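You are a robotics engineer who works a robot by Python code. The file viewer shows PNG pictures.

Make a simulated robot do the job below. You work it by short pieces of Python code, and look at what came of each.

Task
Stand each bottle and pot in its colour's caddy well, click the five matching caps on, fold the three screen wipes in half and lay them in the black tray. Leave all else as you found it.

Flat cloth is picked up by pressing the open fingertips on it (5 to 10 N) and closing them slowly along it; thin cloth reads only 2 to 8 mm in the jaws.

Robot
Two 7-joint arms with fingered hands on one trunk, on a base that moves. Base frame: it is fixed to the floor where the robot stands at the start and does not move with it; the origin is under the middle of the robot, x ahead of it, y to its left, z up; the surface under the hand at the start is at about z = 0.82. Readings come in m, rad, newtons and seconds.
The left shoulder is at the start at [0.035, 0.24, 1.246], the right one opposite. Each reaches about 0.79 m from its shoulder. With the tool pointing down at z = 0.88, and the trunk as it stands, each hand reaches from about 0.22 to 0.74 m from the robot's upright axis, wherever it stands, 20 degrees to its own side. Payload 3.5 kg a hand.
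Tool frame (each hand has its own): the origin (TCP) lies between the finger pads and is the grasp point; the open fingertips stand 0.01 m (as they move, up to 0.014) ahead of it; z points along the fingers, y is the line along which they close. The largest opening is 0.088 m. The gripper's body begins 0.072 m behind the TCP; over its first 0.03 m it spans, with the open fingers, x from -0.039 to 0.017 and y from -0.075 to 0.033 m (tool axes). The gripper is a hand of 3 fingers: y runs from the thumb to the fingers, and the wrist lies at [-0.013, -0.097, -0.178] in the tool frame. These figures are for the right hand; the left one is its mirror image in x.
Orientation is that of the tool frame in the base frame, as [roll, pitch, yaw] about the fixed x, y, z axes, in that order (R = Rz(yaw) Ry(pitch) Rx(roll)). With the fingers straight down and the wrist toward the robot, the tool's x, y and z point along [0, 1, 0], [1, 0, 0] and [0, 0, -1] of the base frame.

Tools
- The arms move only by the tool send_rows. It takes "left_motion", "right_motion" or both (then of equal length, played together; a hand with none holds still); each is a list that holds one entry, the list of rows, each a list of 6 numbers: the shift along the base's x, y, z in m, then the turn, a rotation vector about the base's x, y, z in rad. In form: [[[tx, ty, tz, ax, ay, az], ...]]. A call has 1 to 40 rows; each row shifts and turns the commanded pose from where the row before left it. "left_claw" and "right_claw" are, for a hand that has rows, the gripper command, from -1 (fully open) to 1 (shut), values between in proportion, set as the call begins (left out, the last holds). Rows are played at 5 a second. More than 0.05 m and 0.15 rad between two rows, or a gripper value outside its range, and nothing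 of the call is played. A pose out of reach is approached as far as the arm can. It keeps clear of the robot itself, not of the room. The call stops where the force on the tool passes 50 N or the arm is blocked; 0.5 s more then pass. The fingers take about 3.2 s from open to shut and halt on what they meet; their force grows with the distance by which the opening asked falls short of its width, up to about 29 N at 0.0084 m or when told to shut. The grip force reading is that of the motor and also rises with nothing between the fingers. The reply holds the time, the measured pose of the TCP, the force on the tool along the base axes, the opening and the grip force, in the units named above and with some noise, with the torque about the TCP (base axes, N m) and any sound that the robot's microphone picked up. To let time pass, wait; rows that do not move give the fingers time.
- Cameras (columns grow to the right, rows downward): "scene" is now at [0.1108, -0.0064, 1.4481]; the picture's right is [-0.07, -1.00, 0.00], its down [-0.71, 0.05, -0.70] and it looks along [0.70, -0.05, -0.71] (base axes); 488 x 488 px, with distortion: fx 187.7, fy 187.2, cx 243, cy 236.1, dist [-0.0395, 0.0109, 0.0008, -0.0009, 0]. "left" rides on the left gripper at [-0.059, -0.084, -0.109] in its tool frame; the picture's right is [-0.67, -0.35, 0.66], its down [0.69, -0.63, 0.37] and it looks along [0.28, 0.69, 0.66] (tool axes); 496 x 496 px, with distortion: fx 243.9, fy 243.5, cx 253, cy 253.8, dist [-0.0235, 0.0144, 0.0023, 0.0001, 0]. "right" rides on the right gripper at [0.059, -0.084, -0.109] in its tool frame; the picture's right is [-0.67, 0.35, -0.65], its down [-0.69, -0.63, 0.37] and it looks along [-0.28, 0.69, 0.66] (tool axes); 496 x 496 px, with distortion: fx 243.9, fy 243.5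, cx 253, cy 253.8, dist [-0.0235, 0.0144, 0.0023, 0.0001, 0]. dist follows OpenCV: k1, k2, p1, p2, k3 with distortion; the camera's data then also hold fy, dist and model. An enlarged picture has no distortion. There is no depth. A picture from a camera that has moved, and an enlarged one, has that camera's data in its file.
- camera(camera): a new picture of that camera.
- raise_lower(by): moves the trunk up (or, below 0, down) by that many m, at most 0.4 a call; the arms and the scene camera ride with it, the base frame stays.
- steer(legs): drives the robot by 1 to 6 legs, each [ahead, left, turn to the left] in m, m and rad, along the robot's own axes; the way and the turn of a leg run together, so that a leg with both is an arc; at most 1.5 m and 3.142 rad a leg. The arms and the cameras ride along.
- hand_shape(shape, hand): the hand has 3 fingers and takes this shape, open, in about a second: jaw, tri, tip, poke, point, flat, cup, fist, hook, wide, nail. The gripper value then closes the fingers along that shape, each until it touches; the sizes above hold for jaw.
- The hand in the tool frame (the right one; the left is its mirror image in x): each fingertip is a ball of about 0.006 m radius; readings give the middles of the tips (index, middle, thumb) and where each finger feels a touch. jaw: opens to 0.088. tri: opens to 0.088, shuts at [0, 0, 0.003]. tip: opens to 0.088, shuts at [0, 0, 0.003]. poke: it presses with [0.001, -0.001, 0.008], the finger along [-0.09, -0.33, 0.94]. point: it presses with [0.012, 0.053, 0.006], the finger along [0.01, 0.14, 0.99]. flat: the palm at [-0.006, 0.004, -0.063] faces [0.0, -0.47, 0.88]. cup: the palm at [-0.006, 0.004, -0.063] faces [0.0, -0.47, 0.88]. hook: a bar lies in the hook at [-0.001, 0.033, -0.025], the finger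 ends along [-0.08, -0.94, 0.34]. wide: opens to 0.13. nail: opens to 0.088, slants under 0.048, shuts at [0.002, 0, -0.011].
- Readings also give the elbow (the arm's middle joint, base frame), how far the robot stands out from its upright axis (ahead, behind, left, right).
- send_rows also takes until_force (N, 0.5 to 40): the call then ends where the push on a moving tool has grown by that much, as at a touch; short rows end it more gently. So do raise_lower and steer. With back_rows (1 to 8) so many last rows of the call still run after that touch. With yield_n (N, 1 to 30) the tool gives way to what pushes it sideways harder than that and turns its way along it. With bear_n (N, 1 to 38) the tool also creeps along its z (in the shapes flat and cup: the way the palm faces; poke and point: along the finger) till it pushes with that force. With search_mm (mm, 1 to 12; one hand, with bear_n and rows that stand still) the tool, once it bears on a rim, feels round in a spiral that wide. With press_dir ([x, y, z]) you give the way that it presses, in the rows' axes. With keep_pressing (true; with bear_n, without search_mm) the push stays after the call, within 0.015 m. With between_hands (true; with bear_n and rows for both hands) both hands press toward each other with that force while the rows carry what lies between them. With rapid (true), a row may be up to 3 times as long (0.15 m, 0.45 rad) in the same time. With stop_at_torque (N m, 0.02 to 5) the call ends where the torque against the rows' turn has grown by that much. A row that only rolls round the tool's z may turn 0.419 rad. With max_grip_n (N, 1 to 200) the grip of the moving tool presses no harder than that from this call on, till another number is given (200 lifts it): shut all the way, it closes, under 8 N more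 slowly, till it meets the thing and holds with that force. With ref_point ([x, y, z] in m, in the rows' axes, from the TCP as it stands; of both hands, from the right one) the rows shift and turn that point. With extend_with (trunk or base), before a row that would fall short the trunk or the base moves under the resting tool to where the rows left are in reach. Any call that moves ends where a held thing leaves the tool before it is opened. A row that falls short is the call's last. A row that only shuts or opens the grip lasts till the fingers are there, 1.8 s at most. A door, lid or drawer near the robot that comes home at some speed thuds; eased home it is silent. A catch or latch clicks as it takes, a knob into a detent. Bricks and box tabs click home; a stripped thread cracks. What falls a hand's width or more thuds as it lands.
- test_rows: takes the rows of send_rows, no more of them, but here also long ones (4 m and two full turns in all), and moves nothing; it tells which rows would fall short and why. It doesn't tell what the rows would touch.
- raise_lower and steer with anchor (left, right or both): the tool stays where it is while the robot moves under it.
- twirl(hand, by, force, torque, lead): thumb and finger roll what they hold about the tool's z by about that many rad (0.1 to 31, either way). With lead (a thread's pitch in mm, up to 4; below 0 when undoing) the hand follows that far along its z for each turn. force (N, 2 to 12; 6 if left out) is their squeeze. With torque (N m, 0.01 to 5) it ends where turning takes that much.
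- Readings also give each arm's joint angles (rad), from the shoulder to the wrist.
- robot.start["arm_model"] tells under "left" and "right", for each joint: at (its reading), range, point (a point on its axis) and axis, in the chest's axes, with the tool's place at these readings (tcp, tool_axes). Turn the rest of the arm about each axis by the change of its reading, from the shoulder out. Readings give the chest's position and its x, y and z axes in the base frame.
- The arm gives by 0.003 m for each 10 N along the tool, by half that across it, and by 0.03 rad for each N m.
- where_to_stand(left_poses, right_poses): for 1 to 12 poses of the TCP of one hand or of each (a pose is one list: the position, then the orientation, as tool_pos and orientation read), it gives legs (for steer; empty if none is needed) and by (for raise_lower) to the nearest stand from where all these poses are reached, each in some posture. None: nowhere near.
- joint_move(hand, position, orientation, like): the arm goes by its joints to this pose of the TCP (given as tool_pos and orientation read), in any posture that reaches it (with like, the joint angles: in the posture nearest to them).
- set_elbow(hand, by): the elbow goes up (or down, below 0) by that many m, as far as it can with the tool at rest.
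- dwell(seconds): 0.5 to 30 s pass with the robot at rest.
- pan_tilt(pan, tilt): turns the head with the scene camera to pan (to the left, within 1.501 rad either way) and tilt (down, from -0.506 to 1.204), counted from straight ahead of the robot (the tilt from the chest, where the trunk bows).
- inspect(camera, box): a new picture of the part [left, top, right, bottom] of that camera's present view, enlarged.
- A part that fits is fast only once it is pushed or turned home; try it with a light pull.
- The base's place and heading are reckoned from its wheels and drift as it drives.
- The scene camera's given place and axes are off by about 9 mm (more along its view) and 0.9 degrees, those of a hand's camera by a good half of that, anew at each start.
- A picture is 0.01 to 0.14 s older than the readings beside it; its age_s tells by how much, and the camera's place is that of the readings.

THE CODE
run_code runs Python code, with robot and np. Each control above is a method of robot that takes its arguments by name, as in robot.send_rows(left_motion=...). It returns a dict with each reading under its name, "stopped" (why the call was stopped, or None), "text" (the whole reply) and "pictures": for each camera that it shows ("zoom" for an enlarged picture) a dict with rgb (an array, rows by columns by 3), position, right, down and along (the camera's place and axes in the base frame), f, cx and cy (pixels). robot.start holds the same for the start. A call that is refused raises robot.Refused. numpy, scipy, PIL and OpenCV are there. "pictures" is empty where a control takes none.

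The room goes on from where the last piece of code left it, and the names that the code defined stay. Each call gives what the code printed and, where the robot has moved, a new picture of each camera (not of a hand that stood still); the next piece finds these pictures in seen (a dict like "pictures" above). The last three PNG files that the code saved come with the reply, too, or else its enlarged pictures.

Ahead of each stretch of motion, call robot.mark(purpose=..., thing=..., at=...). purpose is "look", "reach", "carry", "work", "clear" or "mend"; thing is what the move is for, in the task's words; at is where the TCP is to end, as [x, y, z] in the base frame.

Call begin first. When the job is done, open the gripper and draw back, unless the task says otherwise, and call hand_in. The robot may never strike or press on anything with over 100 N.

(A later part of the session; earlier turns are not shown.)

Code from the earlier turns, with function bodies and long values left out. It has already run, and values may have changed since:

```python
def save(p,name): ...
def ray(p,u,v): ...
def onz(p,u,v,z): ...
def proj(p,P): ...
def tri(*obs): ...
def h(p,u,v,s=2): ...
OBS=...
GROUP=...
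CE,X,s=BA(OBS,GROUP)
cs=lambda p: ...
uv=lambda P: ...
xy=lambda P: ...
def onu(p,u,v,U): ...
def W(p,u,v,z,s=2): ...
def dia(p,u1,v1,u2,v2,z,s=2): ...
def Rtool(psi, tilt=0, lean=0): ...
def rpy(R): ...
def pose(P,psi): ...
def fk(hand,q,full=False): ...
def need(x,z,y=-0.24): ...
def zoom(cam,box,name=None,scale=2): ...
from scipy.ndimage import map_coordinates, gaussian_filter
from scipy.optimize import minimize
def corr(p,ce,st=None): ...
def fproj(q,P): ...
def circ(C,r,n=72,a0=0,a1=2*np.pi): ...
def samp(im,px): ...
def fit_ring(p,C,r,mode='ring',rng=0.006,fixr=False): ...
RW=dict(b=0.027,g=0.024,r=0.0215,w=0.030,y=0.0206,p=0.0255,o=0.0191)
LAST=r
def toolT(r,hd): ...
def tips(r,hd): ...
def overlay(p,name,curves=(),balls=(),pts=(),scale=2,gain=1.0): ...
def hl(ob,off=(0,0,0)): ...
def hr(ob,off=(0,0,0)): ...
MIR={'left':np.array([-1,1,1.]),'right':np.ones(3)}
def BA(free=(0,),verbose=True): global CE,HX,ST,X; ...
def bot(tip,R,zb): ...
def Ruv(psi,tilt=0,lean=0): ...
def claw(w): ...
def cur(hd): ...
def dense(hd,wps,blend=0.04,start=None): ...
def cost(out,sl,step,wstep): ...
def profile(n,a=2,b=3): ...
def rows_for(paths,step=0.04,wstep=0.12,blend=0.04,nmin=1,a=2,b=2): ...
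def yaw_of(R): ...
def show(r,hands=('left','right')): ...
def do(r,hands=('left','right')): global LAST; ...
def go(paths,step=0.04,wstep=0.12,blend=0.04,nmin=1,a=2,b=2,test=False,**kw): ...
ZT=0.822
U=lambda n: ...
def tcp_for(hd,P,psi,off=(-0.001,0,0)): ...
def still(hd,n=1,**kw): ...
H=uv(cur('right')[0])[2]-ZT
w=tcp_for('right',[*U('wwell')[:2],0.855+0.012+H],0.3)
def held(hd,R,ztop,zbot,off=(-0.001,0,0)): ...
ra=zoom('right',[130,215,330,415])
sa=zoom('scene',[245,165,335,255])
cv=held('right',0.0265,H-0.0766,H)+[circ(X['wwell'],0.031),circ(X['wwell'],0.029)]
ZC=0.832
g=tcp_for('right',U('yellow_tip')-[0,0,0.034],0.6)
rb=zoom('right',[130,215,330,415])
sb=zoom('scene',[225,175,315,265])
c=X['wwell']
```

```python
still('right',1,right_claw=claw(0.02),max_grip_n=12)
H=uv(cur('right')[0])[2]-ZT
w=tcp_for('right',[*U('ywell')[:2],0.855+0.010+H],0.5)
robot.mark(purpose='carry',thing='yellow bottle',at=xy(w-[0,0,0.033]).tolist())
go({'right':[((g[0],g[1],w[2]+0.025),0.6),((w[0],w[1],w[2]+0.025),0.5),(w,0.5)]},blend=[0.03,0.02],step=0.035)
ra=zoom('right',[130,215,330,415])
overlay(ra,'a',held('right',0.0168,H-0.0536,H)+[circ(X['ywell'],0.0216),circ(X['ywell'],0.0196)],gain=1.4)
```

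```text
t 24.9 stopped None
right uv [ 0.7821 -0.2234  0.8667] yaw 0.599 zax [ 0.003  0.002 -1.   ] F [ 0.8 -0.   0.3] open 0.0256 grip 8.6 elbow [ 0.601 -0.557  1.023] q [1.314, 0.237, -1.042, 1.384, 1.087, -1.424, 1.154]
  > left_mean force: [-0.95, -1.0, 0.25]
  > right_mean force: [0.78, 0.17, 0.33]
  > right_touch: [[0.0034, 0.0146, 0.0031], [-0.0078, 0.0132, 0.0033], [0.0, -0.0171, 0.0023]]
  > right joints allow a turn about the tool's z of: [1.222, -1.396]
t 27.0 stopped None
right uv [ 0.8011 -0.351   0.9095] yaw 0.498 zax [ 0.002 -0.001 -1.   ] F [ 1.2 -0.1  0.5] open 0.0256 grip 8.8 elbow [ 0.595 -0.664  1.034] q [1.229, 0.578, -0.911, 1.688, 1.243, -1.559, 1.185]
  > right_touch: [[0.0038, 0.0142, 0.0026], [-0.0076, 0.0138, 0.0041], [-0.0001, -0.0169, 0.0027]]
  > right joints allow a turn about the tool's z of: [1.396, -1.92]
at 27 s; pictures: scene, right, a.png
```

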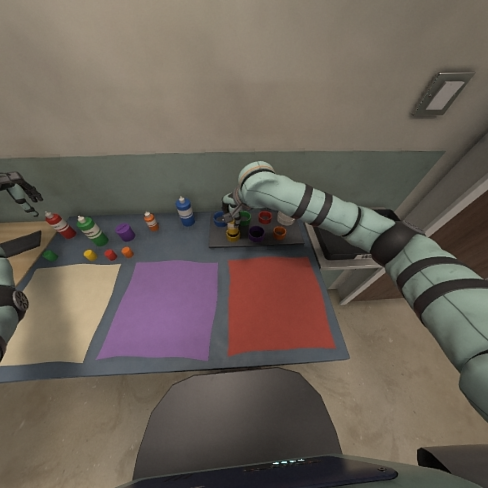

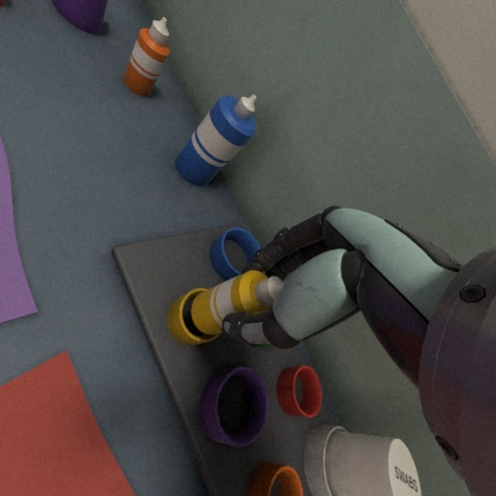

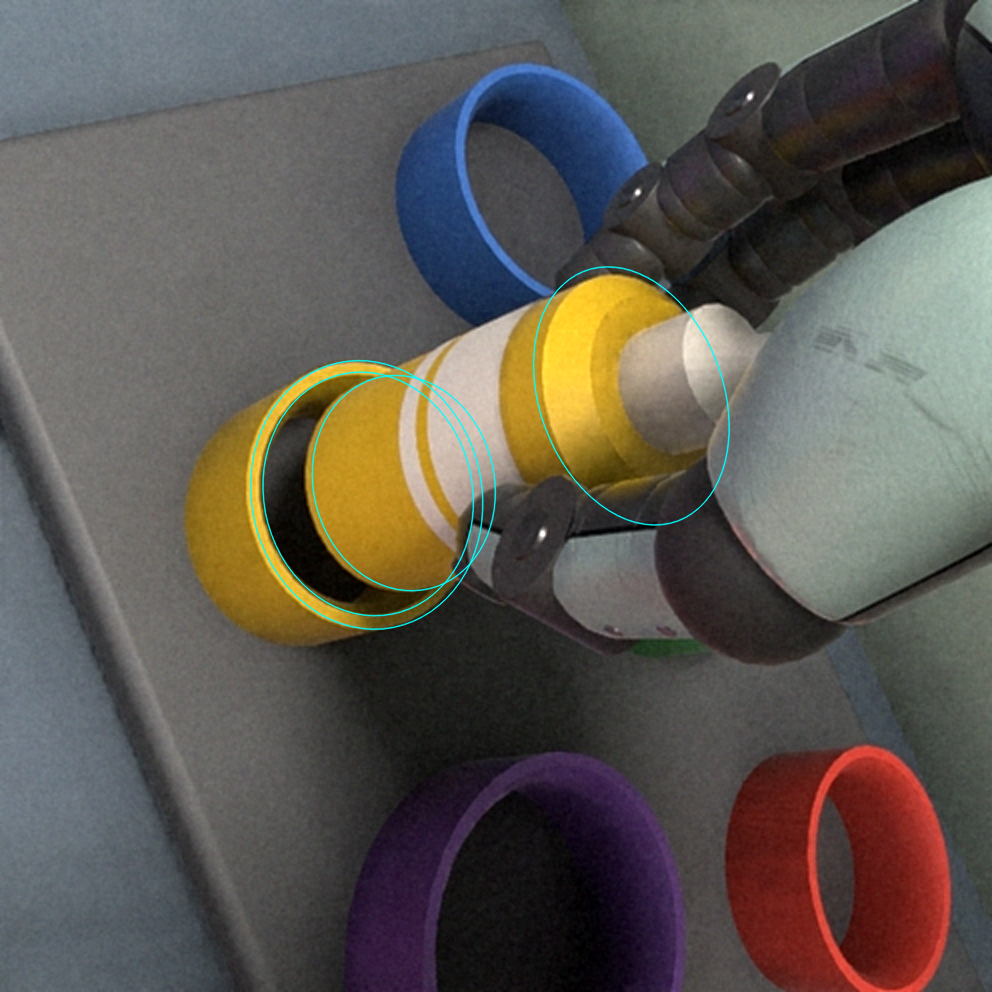

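```python
r=go({'right':[((w[0]+0.0005,w[1],0.828+H),0.5)]},step=0.005,a=0,b=1,until_force=5)
zb_=uv(cur('right')[0])[2]-H; print('bottom z',zb_); assert zb_<0.838
robot.mark(purpose='clear',thing='yellow bottle',at=xy((0.76,-0.72,0.98)).tolist())
still('right',1,right_claw=claw(0.052))
g=tcp_for('left',U('red_tip')-[0,0,0.034],0.45)
go({'right':[((w[0],w[1],0.98),0.5),((0.76,-0.72,0.98),0.9)],'left':[(g+[0,0,0.045],0.45),(g,0.45)]},blend={'right':0.05,'left':0.015})
la=zoom('left',[170,215,370,415]); overlay(la,'a',bot(X['red_tip'],0.0175,ZT),gain=1.6)
sb=zoom('scene',[210,175,310,275],'b')
```

```text
t 29.2 stopped stopped in row 8 (right hand): the force on the tool changed by as much as was asked; the commanded pose now lies on the row's line, as far along as the tool got
right uv [ 0.8019 -0.3497  0.8783] yaw 0.496 zax [ 0.002 -0.001 -1.   ] F [0.4 1.  0.8] open 0.0253 grip 10.9 elbow [ 0.588 -0.661  1.017] q [1.178, 0.553, -0.935, 1.655, 1.162, -1.494, 1.152]
  > right_touch: [[0.004, 0.0142, 0.0029], [-0.0074, 0.0137, 0.0036], [0.0009, -0.0167, 0.003]]
  > right joints allow a turn about the tool's z of: [1.396, -1.92]
  > stopped in row 8 (right hand): the force on the tool changed by as much as was asked; the commanded pose now lies on the row's line, as far along as the tool got
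bottom z 0.8335999999999999
t 30.6 stopped None
right uv [ 0.8019 -0.3508  0.8777] yaw 0.496 zax [ 0.002 -0.001 -1.   ] F [ 0.3  1.4 -0.3] open 0.053 grip 0.2 elbow [ 0.588 -0.662  1.017] q [1.176, 0.555, -0.934, 1.656, 1.161, -1.492, 1.152]
  > left_mean force: [-0.08, -0.85, -0.52]
  > right_mean force: [0.1, 1.31, 0.29]
  > right joints allow a turn about the tool's z of: [1.396, -1.92]
t 34.5 stopped None
right uv [ 0.76   -0.7211  0.9799] yaw 0.906 zax [-0.006  0.003 -1.   ] F [ 1.6 -0.2 -0.5] open 0.0534 grip 0.1 elbow [ 0.435 -0.859  1.089] q [0.693, 1.335, -0.243, 1.599, 2.227, -1.557, -0.147]
left uv [0.8537 0.2055 0.8971] yaw 0.449 zax [ 0.001  0.001 -1.   ] F [-0.8 -0.6 -0.3] open 0.0604 grip 0.0 elbow [0.512 0.06  0.979] q [0.831, 0.682, 0.419, 1.121, 0.763, -1.635, 0.527]
  > left joints allow a turn about the tool's z of: [0.873, -1.222]
  > right joints allow a turn about the tool's z of: [2.269, -0.873]
at 35 s; pictures: scene, right, left, a.png, b.png
```

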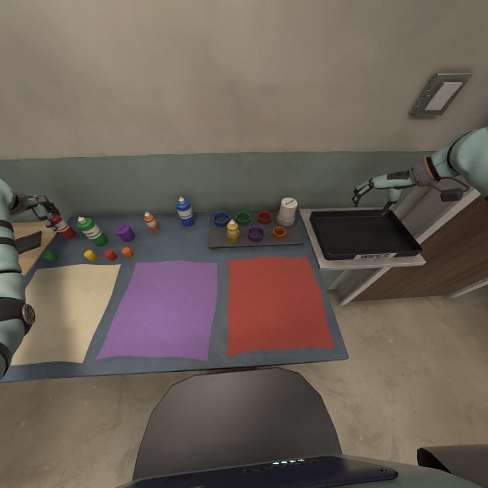

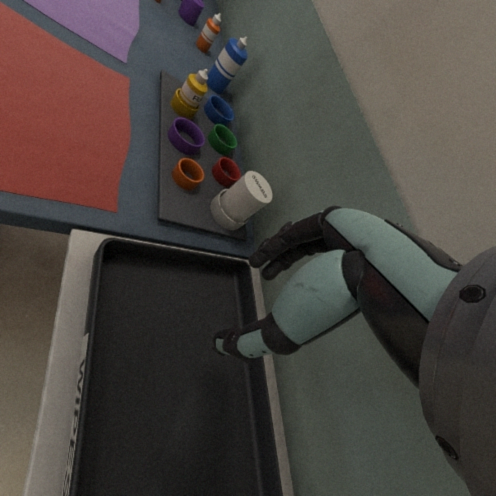

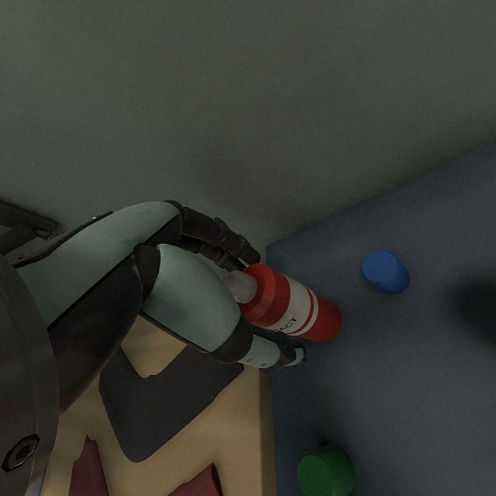

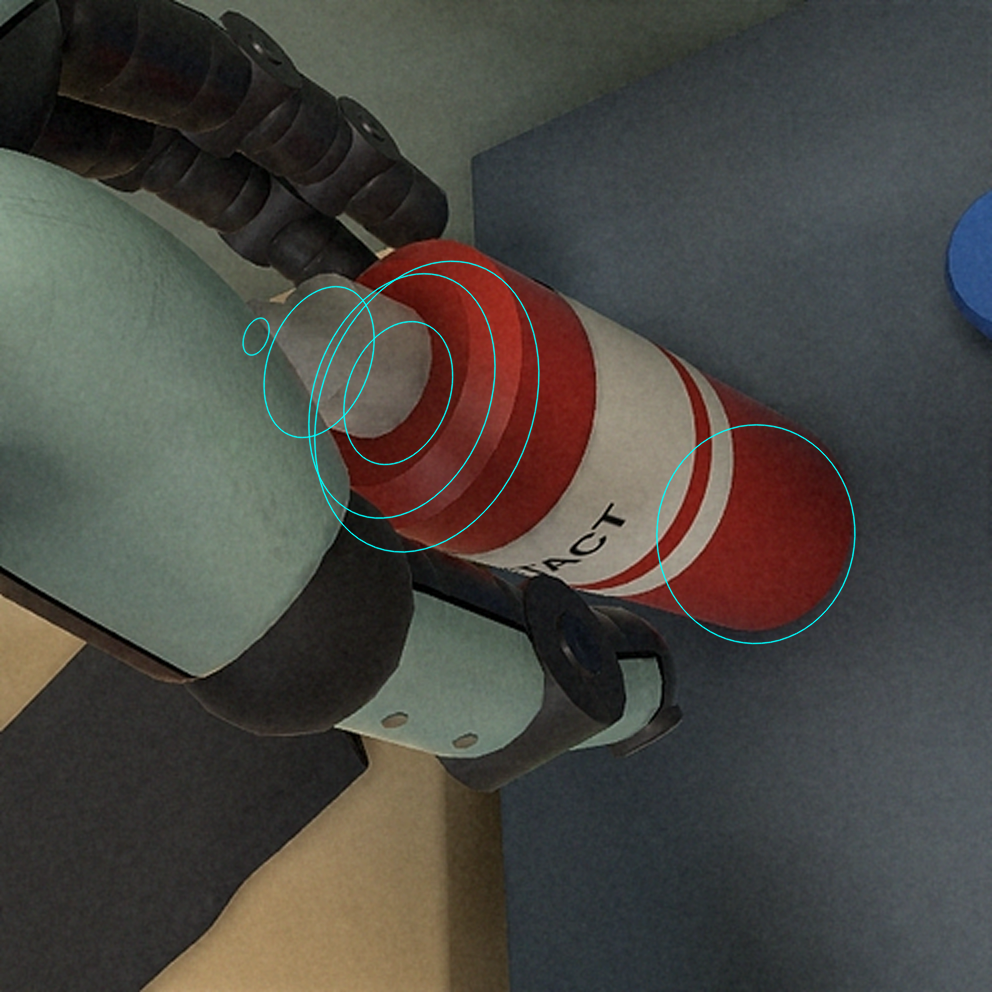

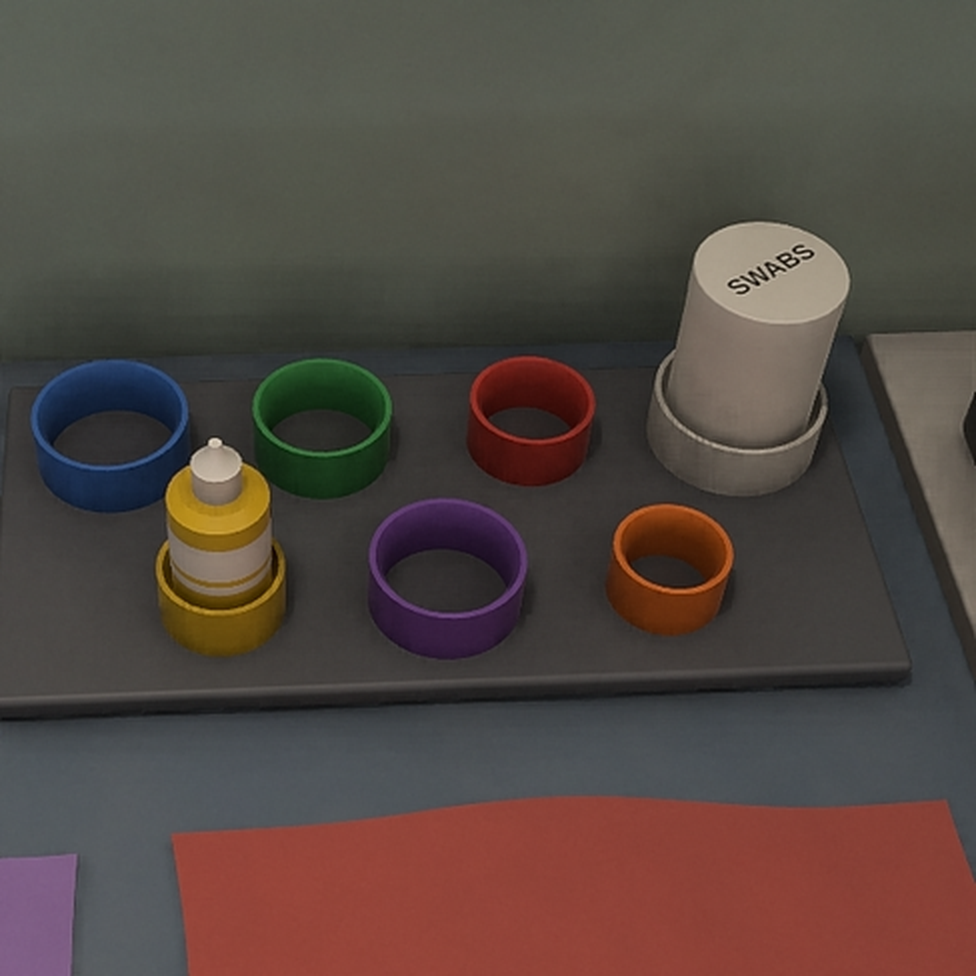

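```python
lb=zoom('left',[260,230,450,495]); sc2=zoom('scene',[20,185,140,305]); rc=zoom('right',[140,0,300,250])
for n in ('bcap','gcap'):
    c,rr,sco,ob=fit_ring(lb,X[n],0.0108,mode='edge',rng=0.006); print(n,uv(c)-U(n),rr,sco)
print('shelf_fl',uv(onz(cs(la),*h(la,472,158)[1:],X['shelf_fl'][2]))-U('shelf_fl'))
for n in ('bcap','gcap','ycap','rcap','ocap'):
    c,rr,sco,ob=fit_ring(sc2,X[n],0.0108,mode='edge',rng=0.006); print('scene',n,uv(c)-U(n),rr,sco)
for k in 'bgrpo':
    for p in (sb,rc):
        c,rr,sco,ob=fit_ring(p,X[k+'well'],RW[k]); print(p['cam'],k,uv(c)-U(k+'well'),round(rr,4),round(sco,2))
print(LAST['robot x, y, heading'],LAST['chest position'],LAST['chest axes'])
overlay(sc2,'a',bot(X['red_tip'],0.0175,ZT)+bot(X['green_tip'],0.02,ZT),balls=[(t,0.005) for t in tips(LAST,'left')],gain=1.5)
```

```text
bcap [0.002  0.0001 0.    ] 0.010652953847402148 0.3281376709974071
gcap [0.0013 0.0004 0.    ] 0.010485816499637559 0.2587703553241459
shelf_fl [0.0019 0.0001 0.    ]
scene bcap [0.0076 0.0004 0.    ] 0.01090639237423638 0.11078481601933861
scene gcap [ 0.0004 -0.0009  0.    ] 0.01027521570252868 0.18500844053011634
scene ycap [ 0.0002 -0.0005  0.    ] 0.010824552842366882 0.33471630381013007
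scene rcap [ 0.0005 -0.0002  0.    ] 0.01093608704414932 0.24216707394953613
scene ocap [-0.0001 -0.001   0.    ] 0.011749225874258872 0.2701963316048918
scene b [0.0003 0.0005 0.    ] 0.0268 0.63
right b [-0.0009 -0.      0.    ] 0.0268 0.33
scene g [0.0001 0.0006 0.    ] 0.0238 0.7
right g [-0.0016 -0.0006  0.    ] 0.0237 0.53
scene r [0.0003 0.0005 0.    ] 0.0213 0.66
right r [-0.0017 -0.0001  0.    ] 0.0213 0.49
scene p [0.0003 0.0004 0.    ] 0.0253 0.72
right p [-0.0013 -0.0003  0.    ] 0.0252 0.58
scene o [0.0003 0.0005 0.    ] 0.0189 0.86
right o [-0.0011 -0.0001  0.    ] 0.0189 0.76
[0.2907, -0.3034, 0.163] [0.3173, -0.2995, 1.1349] [[0.9735, 0.1649, -0.1583], [-0.167, 0.986, 0.0001], [0.1561, 0.0263, 0.9874]]
at 35 s; pictures: a.png
```

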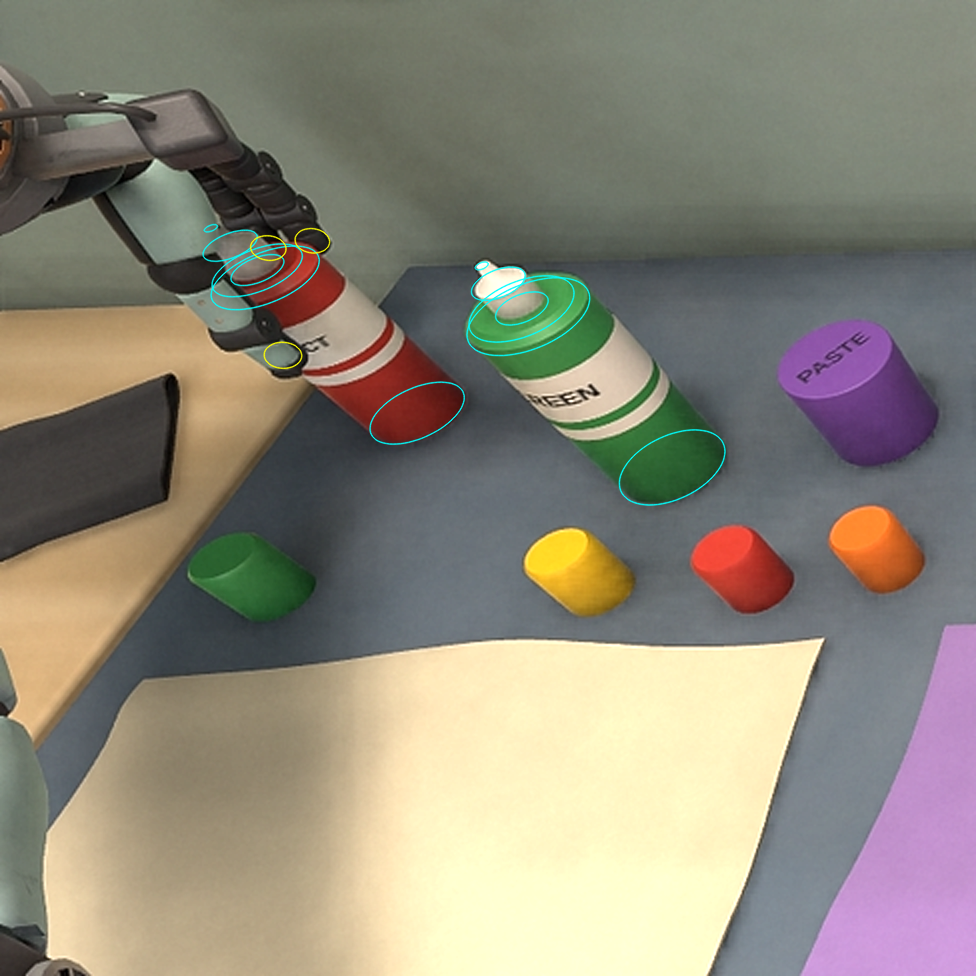

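```python
for n in ('bcap','gcap'): OBS[n].append(fit_ring(lb,X[n],0.0108,mode='edge',rng=0.006)[3])
OBS['shelf_fl']+=[h(la,472,158),h(sc2,408,267)]
for k in 'bgrpo':
    for p in (sb,rc): OBS[k+'well'].append(fit_ring(p,X[k+'well'],RW[k])[3])
for n in ('ycap','rcap'): OBS[n].append(fit_ring(sc2,X[n],0.0108,mode='edge',rng=0.004)[3])
OBS['green_tip'].append(h(sc2,483,264))
BA(verbose=False)
for n in ('red_tip','rwell','green_tip','paste_top','orange_tip','blue_tip'): print(n,U(n))
ZT=float(np.mean([X[n][2] for n in GROUP['table']]))
overlay(la,'a',bot(X['red_tip']+[0,0,0.001],0.0175,ZT),gain=1.6)
H=uv(cur('left')[0])[2]-ZT
w=tcp_for('left',[*U('rwell')[:2],U('rwell')[2]+0.010+H],-0.5)
PATH={'left':[((0.83,0.2,1.04),0.45),((0.80,-0.15,1.04),-0.1),((w[0]-0.005,w[1]+0.005,1.02),-0.5),(w,-0.5),(w-[0,0,0.035],-0.5)]}
go(PATH,blend=[0.04,0.15,0.03,0.001],test=True);
```

```text
rms 0.7502150305728446 {'table': np.float64(0.8219960178459439), 'cap': np.float64(0.8486624241977387), 'well': np.float64(0.8552433807820345), 'tray': np.float64(0.8541602465148562)}
scene [-0.0007  0.0065  0.0082  0.0159  0.0031  0.0054] sd [0.0005 0.0007 0.0006 0.0008 0.0007 0.0005]
left [-0.0023  0.0024 -0.0011  0.011  -0.0016  0.0061] sd [0.0005 0.0003 0.0006 0.0007 0.0008 0.0006]
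right [ 0.     -0.0015 -0.013  -0.0066  0.0068  0.0083] sd [0.0005 0.0003 0.0006 0.0008 0.001  0.0006]
{0: array([-0.0038,  0.0018, -0.0033]), 1: array([0., 0., 0.])}
red_tip [0.8532 0.2054 0.931 ]
rwell [ 0.8725 -0.4666  0.8553]
green_tip [0.8161 0.0837 0.9406]
paste_top [0.8319 0.0012 0.8667]
orange_tip [ 0.8667 -0.0783  0.9005]
blue_tip [ 0.8901 -0.1941  0.9358]
25 rows; every row is in reach
left fingertips at the last pose, as now bent (base frame): [[0.967, -0.337, 0.902], [0.972, -0.324, 0.903], [0.902, -0.309, 0.903]]
at 35 s; pictures: scene, a.png
```

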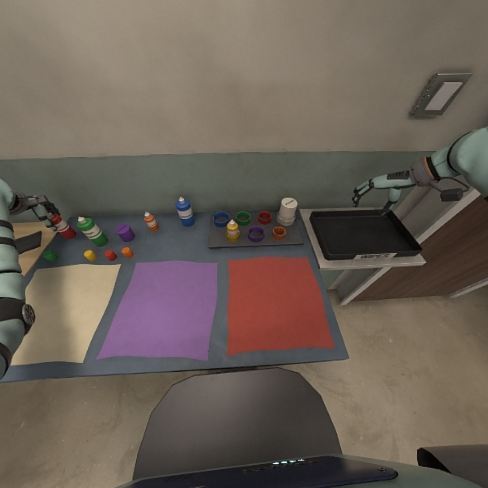

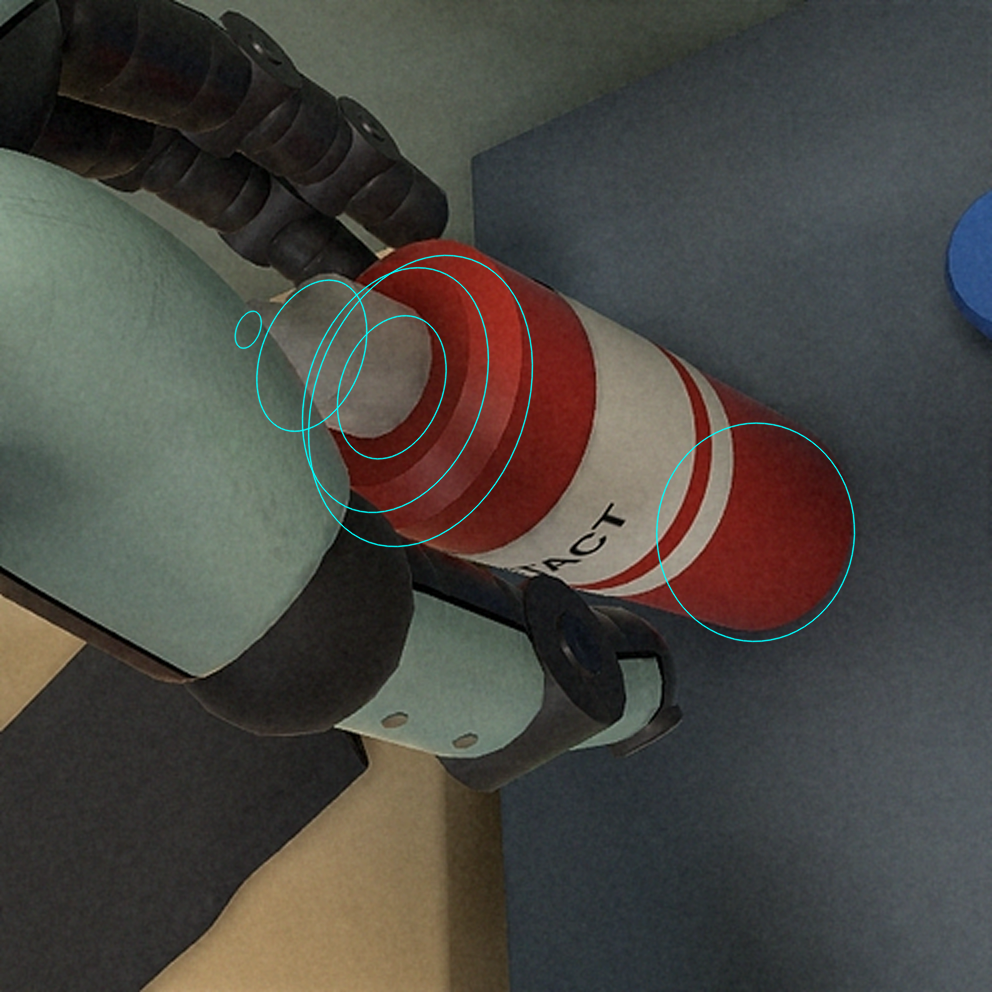

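```python
r=still('left',1,left_claw=claw(0.018),max_grip_n=12); assert 0.02<r['left_opening']<0.04
robot.mark(purpose='carry',thing='red bottle',at=xy(w-[0,0,0.032]).tolist())
go({'left':PATH['left'][:-1]},blend=[0.04,0.15,0.03],step=0.045)
def check(k,R,hb,box):
    la=zoom('left',[170,215,370,415]); sa=zoom('scene',box); rc=zoom('right',[150,40,300,240])
    cv=held('left',R,H-hb,H)+[circ(X[k+'well'],RW[k]+0.001),circ(X[k+'well'],RW[k]-0.001)]
    overlay(la,'a',cv,gain=1.6); overlay(rc,'b',cv,gain=1.4); return la,rc
la,rc=check('r',0.0175,0.084,[225,170,315,260])
```

```text
t 36.0 stopped None
left uv [0.8537 0.2055 0.897 ] yaw 0.449 zax [ 0.001  0.001 -1.   ] F [-0.6 -0.2 -0.7] open 0.0289 grip 12.1 elbow [0.512 0.06  0.979] q [0.829, 0.682, 0.419, 1.121, 0.763, -1.635, 0.529]
  > left_mean force: [-0.62, -0.41, -0.46]
  > left_touch: [[-0.0052, 0.0162, 0.0031], [0.0076, 0.0131, 0.0027], [-0.0012, -0.0186, 0.0021]]
  > right_mean force: [1.66, 0.11, -0.55]
  > left joints allow a turn about the tool's z of: [0.873, -1.222]
t 41.5 stopped None
left uv [ 0.8718 -0.4677  0.9405] yaw -0.499 zax [-0.001  0.001 -1.   ] F [-0.2 -0.5 -2.1] open 0.0285 grip 12.2 elbow [ 0.602 -0.197  1.068] q [1.482, 0.051, -0.703, 0.897, 1.07, -1.461, 0.862]
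  > left_touch: [[-0.005, 0.0154, 0.0028], [0.0069, 0.0136, 0.0027], [-0.0017, -0.0179, 0.0028]]
  > left joints allow a turn about the tool's z of: [0.698, -0.698]
at 42 s; pictures: scene, left, a.png, b.png
```

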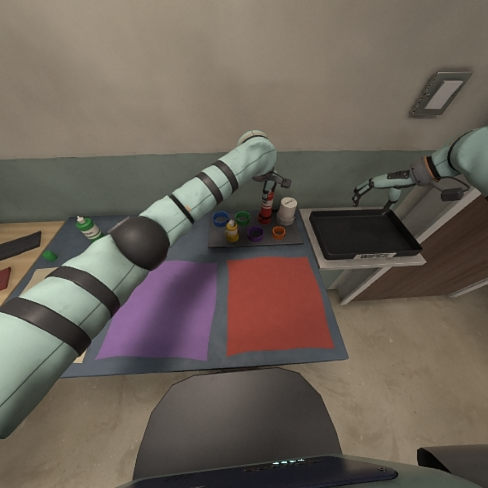

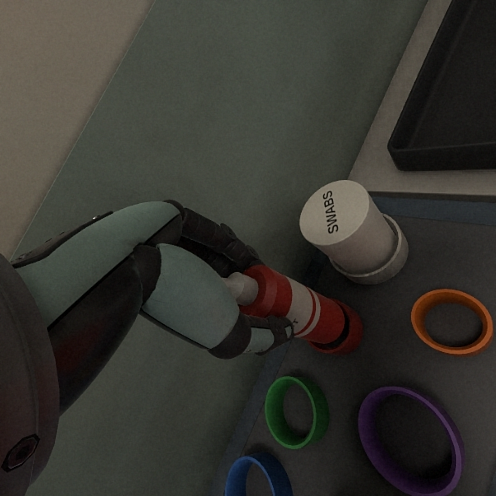

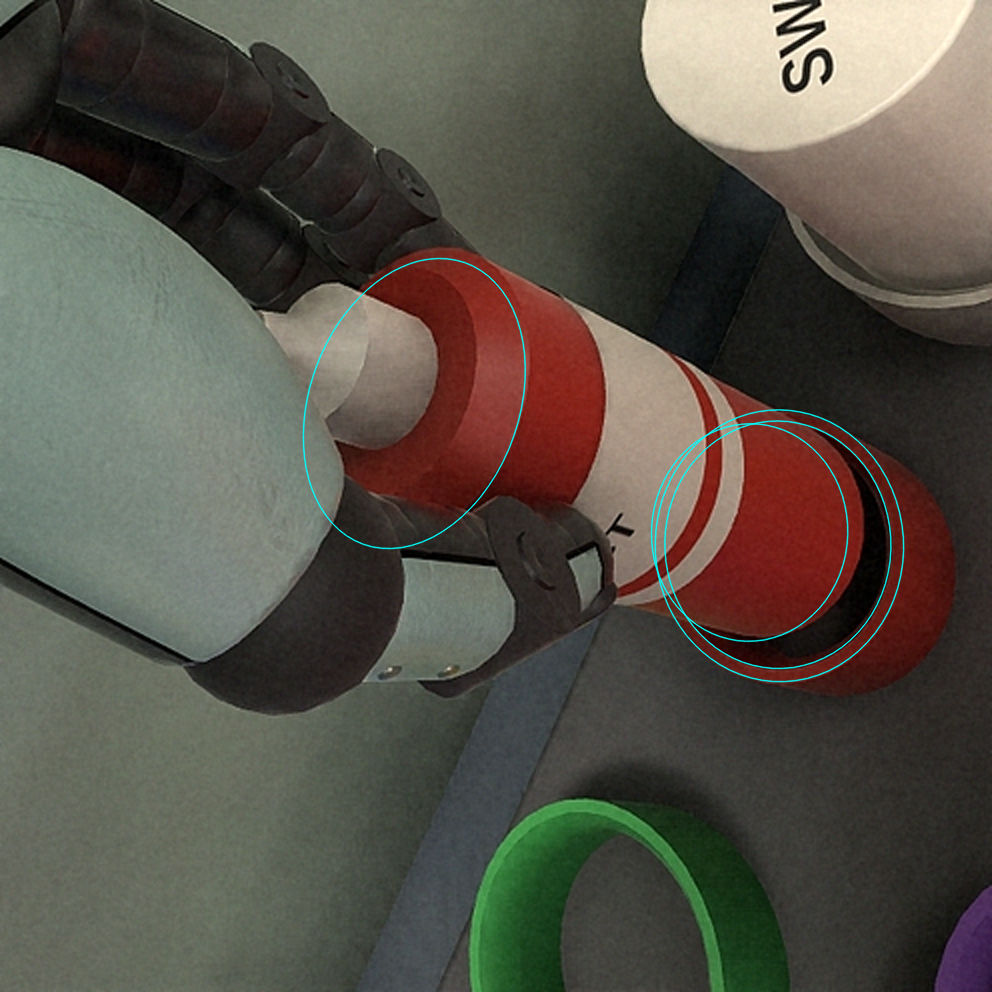

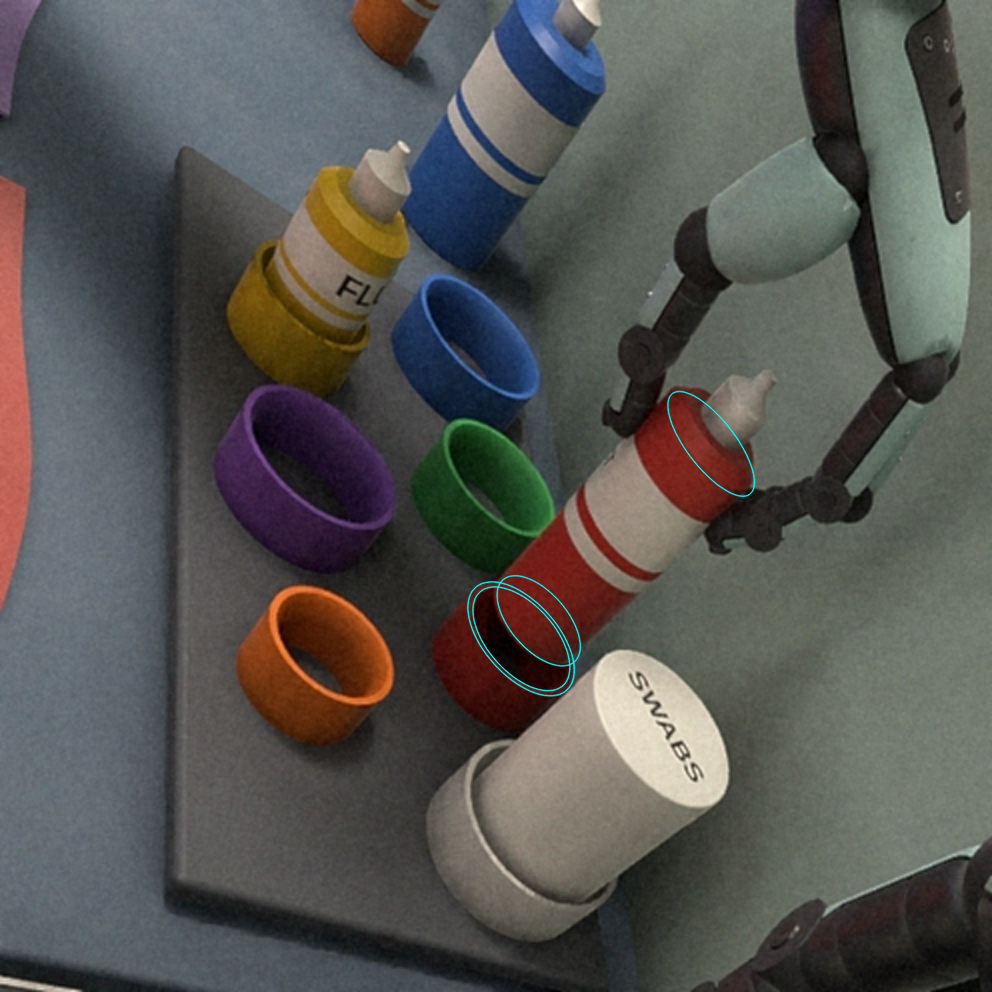

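```python
def fit_arc(p,C,r,rng=0.005,half=1.2,sign=0,clip=0.5):
    q=cs(p); im=gaussian_filter(np.log(p['rgb'].astype(float)+6),(0.8,0.8,0))
    d=q['position']-C; a=np.arctan2(d[1],d[0])
    def sc_(x):
        c=np.array([x[0],x[1],C[2]]); f=lambda rr:samp(im,fproj(q,circ(c,rr,50,a-half,a+half)))
        e=f(r-0.0005)-f(r+0.0005)
        return -np.mean(np.minimum(np.linalg.norm(e,axis=1) if sign==0 else sign*e.max(1),clip))
    gr=np.arange(-rng,rng+1e-6,0.0005); best=min(([C[0]+dx,C[1]+dy] for dx in gr for dy in gr),key=sc_)
    s=minimize(sc_,best,method='Nelder-Mead',options=dict(xatol=2e-5,fatol=1e-5,initial_simplex=np.array([best]+[np.array(best)+0.0004*e for e in np.eye(2)])))
    return np.array([*s.x,C[2]]),-s.fun
def foot(la,k,R):
    P,Rm=cur('left'); C=P+Rm@[0.002,0,H]
    c,sco=fit_arc(la,C,R,rng=0.004,sign=1); cw,rr,sw,_=fit_ring(la,X[k+'well'],RW[k],fixr=True,rng=0.003)
    print('foot',uv(c),round(sco,2),'in tool',Rm.T@(c-P),'well',uv(cw),round(sw,2),'model',U(k+'well'))
    return uv(cw-c)[:2],c,cw
d,c,cw=foot(la,'r',0.0177); print(d)
overlay(la,'a',[circ(c,0.0177),circ(cw,RW['r'])],gain=1.8)
```

```text
foot [ 0.8702 -0.4685  0.8654] 0.5 in tool [-0.0015 -0.0009  0.0751] well [ 0.872  -0.4659  0.8553] 0.31 model [ 0.8725 -0.4666  0.8553]
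[0.0018 0.0026]
at 42 s; pictures: a.png
```

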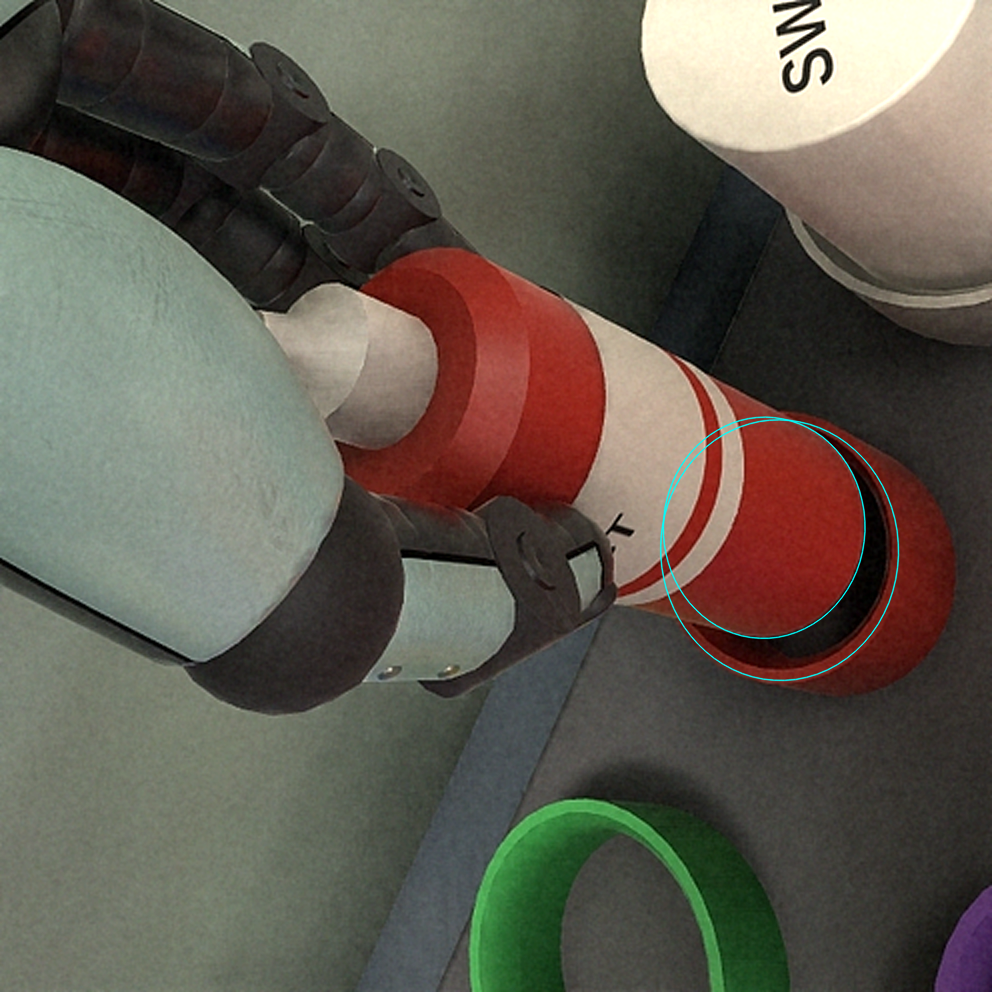

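```python
def lower(d,psi,ow,name):
    P=uv(cur('left')[0]); t=P+[d[0],d[1],0]
    r=go({'left':[(t-[0,0,0.005],psi),((t[0],t[1],0.828+H),psi)]},step=0.005,blend=0.002,a=0,b=1,until_force=5)
    zb_=uv(cur('left')[0])[2]-H; print('bottom z',zb_); assert zb_<0.839
    robot.mark(purpose='clear',thing=name,at=xy((t[0],t[1],0.985)).tolist())
    still('left',1,left_claw=claw(ow)); return t
OFF=(-0.0,0,0)
def fetch(t,psi0,P,psi,name,zt=0.985,via=None):
    g=tcp_for('left',P,psi,OFF)
    robot.mark(purpose='reach',thing=name,at=xy(g).tolist())
    wp=[((t[0],t[1],zt),psi0)]+([via] if via else [])+[((g[0],g[1],zt),psi),(g,psi)]
    go({'left':wp},blend=[0.03]+([0.1] if via else [])+[0.035],b=4,step=0.045); return g
t=lower(d*0.9,-0.5,0.052,'red bottle')
g=fetch(t,-0.5,U('orange_tip')-[0,0,0.034],-0.2,'orange bottle')
la=zoom('left',[170,215,370,415]); overlay(la,'a',bot(X['orange_tip'],0.015,ZT),gain=1.6)
sb=zoom('scene',[210,175,310,275],'b')
```

```text
t 44.0 stopped stopped in row 9 (left hand): the force on the tool changed by as much as was asked; the commanded pose now lies on the row's line, as far along as the tool got
left uv [ 0.8733 -0.4656  0.9076] yaw -0.497 zax [-0.     0.003 -1.   ] F [-0.1 -0.3  0.8] open 0.0283 grip 11.8 elbow [ 0.597 -0.197  1.053] q [1.435, 0.037, -0.728, 0.869, 1.019, -1.379, 0.829]
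  > left_touch: [[-0.0049, 0.0142, 0.0031], [0.0072, 0.0133, 0.0037], [-0.0015, -0.0187, 0.0026]]
  > left joints allow a turn about the tool's z of: [0.698, -0.698]
  > stopped in row 9 (left hand): the force on the tool changed by as much as was asked; the commanded pose now lies on the row's line, as far along as the tool got
bottom z 0.8325046647999079
t 45.5 stopped None
left uv [ 0.8736 -0.465   0.9074] yaw -0.497 zax [-0.003  0.002 -1.   ] F [-1.2  0.2 -0.6] open 0.05 grip 0.0 elbow [ 0.597 -0.196  1.053] q [1.435, 0.038, -0.728, 0.867, 1.019, -1.379, 0.826]
  > left_mean force: [-0.65, -0.42, 0.3]
  > right_mean force: [0.5, -0.3, -0.01]
  > left joints allow a turn about the tool's z of: [0.698, -0.698]
t 49.8 stopped None
left uv [ 0.8672 -0.0781  0.867 ] yaw -0.204 zax [ 0.004  0.002 -1.   ] F [-2.1 -0.3  0.5] open 0.05 grip 0.0 elbow [0.513 0.056 0.973] q [0.819, 0.735, -0.339, 1.506, 1.175, -1.499, 0.686]
  > left joints allow a turn about the tool's z of: [1.396, -2.269]
at 50 s; pictures: scene, left, a.png, b.png
```

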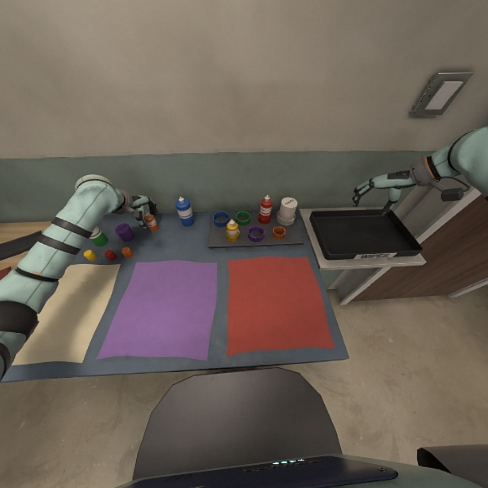

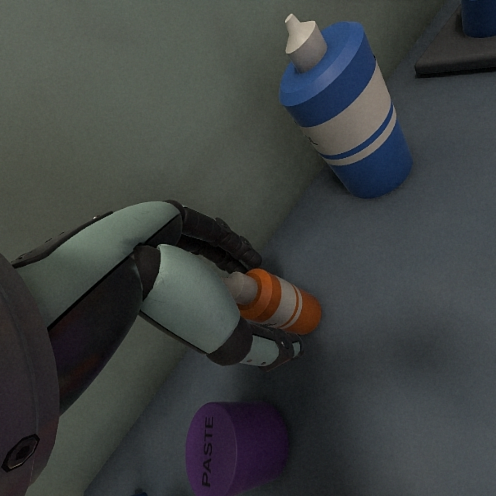

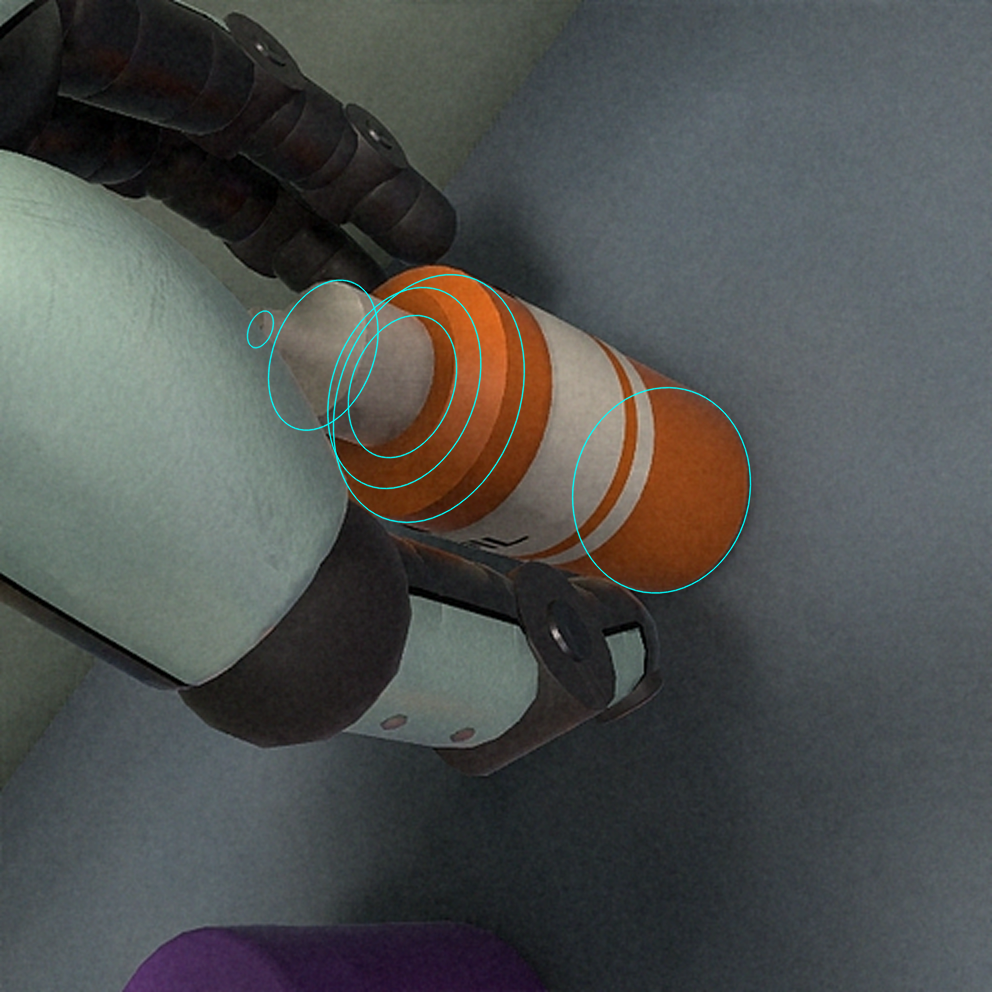

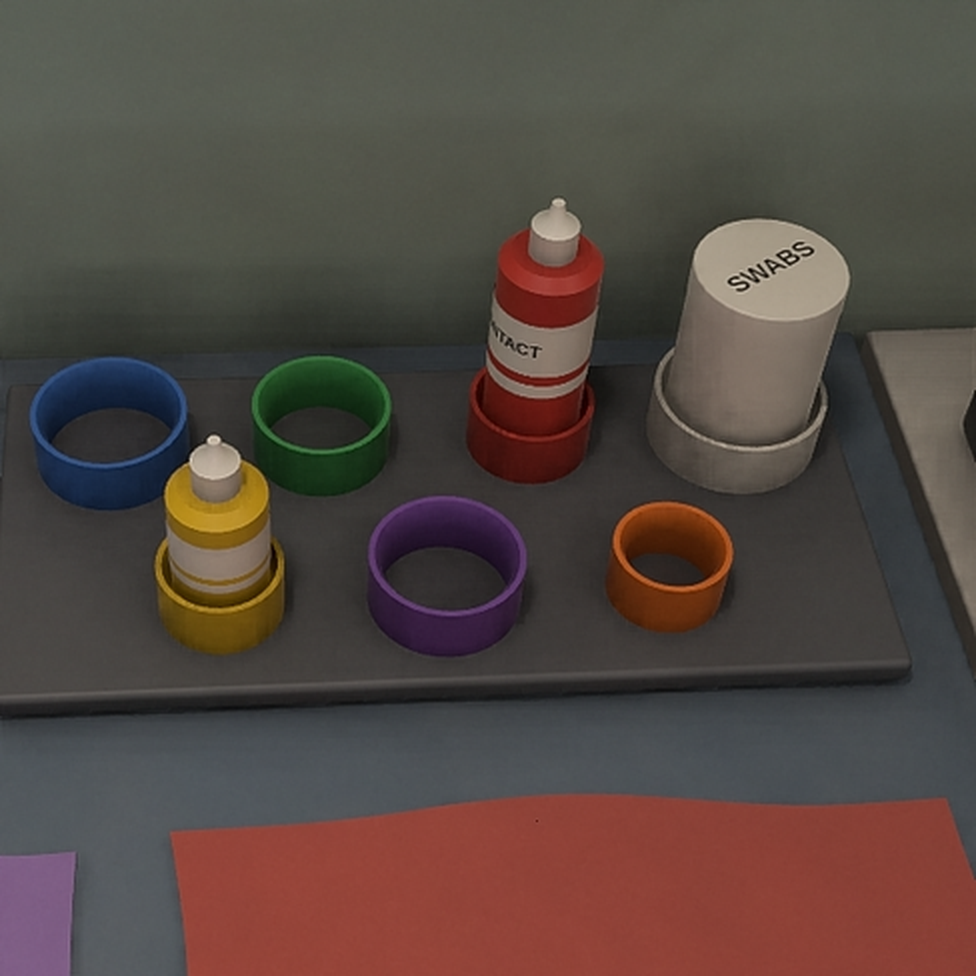

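```python
P_=xy((0.8718,-0.4677,0.9405)); R_=Ruv(-0.499)
def intool(p,u,v,x):
    o,d=ray(cs(p),*h(p,u,v)[1:]); o=R_.T@(o-P_); d=R_.T@d; return o+d*(x-o[0])/d[0]
for n,(u,v,x) in dict(idx_tip=(715,530,-0.005),nail=(718,555,-0.005),dip=(765,550,-0.011),pip=(830,522,-0.011),pip_mid=(865,520,0.009),prox=(905,455,-0.005),mcp=(948,385,-0.008),back=(968,250,-0.005),palm=(855,230,-0.005),th_nail=(603,418,0),th_ip=(620,345,-0.005),th_mcp=(676,240,0),th_in=(725,290,0),thenar=(790,275,0),th_ip_in=(668,370,0)).items(): print(n,intool(rc,u,v,x))
H=uv(cur('left')[0])[2]-ZT
for psi in (-1.2,-1.35,0):
    w=tcp_for('left',[*U('owell')[:2],0.855+0.010+H],psi,(0,-0.001,0))
    PATH={'left':[((g[0]-0.005,g[1],0.975),-0.2),((0.76,-0.22,0.985),(-0.2+psi)/2),((w[0],w[1],0.975),psi),(w,psi),(w-[0,0,0.035],psi)]}
    go(PATH,blend=[0.04,0.15,0.03,0.001],test=True);
```

```text
idx_tip [-0.005   0.0174  0.0056]
nail [-0.005   0.0235  0.0104]
dip [-0.011   0.0306 -0.0042]
pip [-0.011   0.0372 -0.024 ]
pip_mid [ 0.009   0.049  -0.0245]
prox [-0.005   0.0385 -0.0493]
mcp [-0.008   0.0314 -0.0695]
back [-0.005   0.0107 -0.0907]
palm [-0.005  -0.012  -0.0737]
th_nail [ 0.     -0.0271  0.0093]
th_ip [-0.005  -0.0366 -0.0109]
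th_mcp [ 0.     -0.0423 -0.0383]
th_in [ 0.     -0.0251 -0.0395]
thenar [ 0.     -0.0156 -0.0542]
th_ip_in [ 0.     -0.0225 -0.0141]
19 rows; every row is in reach
left fingertips at the last pose, as now bent (base frame): [[0.881, -0.399, 0.871], [0.894, -0.392, 0.871], [0.853, -0.342, 0.872]]
19 rows; every row is in reach
left fingertips at the last pose, as now bent (base frame): [[0.876, -0.4, 0.871], [0.89, -0.396, 0.871], [0.857, -0.34, 0.872]]
18 rows; every row is in reach
left fingertips at the last pose, as now bent (base frame): [[0.901, -0.368, 0.871], [0.9, -0.354, 0.871], [0.838, -0.373, 0.872]]
at 50 s; pictures: scene
```

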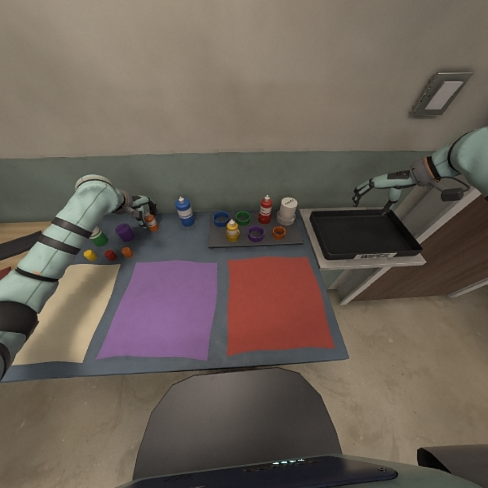

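```python
r=still('left',1,left_claw=claw(0.014),max_grip_n=12); assert 0.017<r['left_opening']<0.035
psi=-1.3
w=tcp_for('left',[*U('owell')[:2],0.855+0.010+H],psi,(0,-0.001,0))
robot.mark(purpose='carry',thing='orange bottle',at=xy(w-[0,0,0.032]).tolist())
go({'left':[((g[0]-0.005,g[1],0.975),-0.2),((0.76,-0.22,0.99),-0.6),((w[0],w[1],0.985),psi),(w,psi)]},blend=[0.04,0.15,0.035],step=0.045)
la,rc=check('o',0.015,0.0545,[225,170,315,260]); d,c,cw=foot(la,'o',0.0152); print(d)
overlay(la,'a',[circ(c,0.0152),circ(cw,RW['o'])],gain=1.8)
```

```text
t 51.1 stopped None
left uv [ 0.8671 -0.0781  0.8666] yaw -0.204 zax [ 0.004  0.002 -1.   ] F [-2.   0.   0.6] open 0.0243 grip 8.6 elbow [0.512 0.056 0.973] q [0.819, 0.735, -0.339, 1.506, 1.175, -1.499, 0.686]
  > left_mean force: [-1.84, -0.5, 0.74]
  > left_touch: [[-0.0038, 0.0138, 0.0042], [0.0071, 0.0129, 0.0032], [0.0005, -0.0148, 0.0016]]
  > right_mean force: [0.35, -0.12, 0.46]
  > left joints allow a turn about the tool's z of: [1.396, -2.269]
t 55.0 stopped None
left uv [ 0.7993 -0.5051  0.9094] yaw -1.298 zax [-0.003 -0.001 -1.   ] F [-0.8 -1.4 -0.8] open 0.0211 grip 12.0 elbow [ 0.592 -0.196  1.04 ] q [1.382, 0.019, -0.653, 0.934, 1.464, -1.443, 0.01]
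  > left_touch: [[-0.0036, 0.0141, 0.0042], [0.0068, 0.0129, 0.0025], [0.0003, -0.015, 0.0026]]
  > left joints allow a turn about the tool's z of: [0.349, -1.571]
foot [ 0.7995 -0.5053  0.8644] 0.5 in tool [0.0002 0.0003 0.045 ] well [ 0.7998 -0.5033  0.8553] 0.49 model [ 0.7989 -0.5035  0.8553]
[0.0003 0.0021]
at 55 s; pictures: scene, left, b.png, a.png
```

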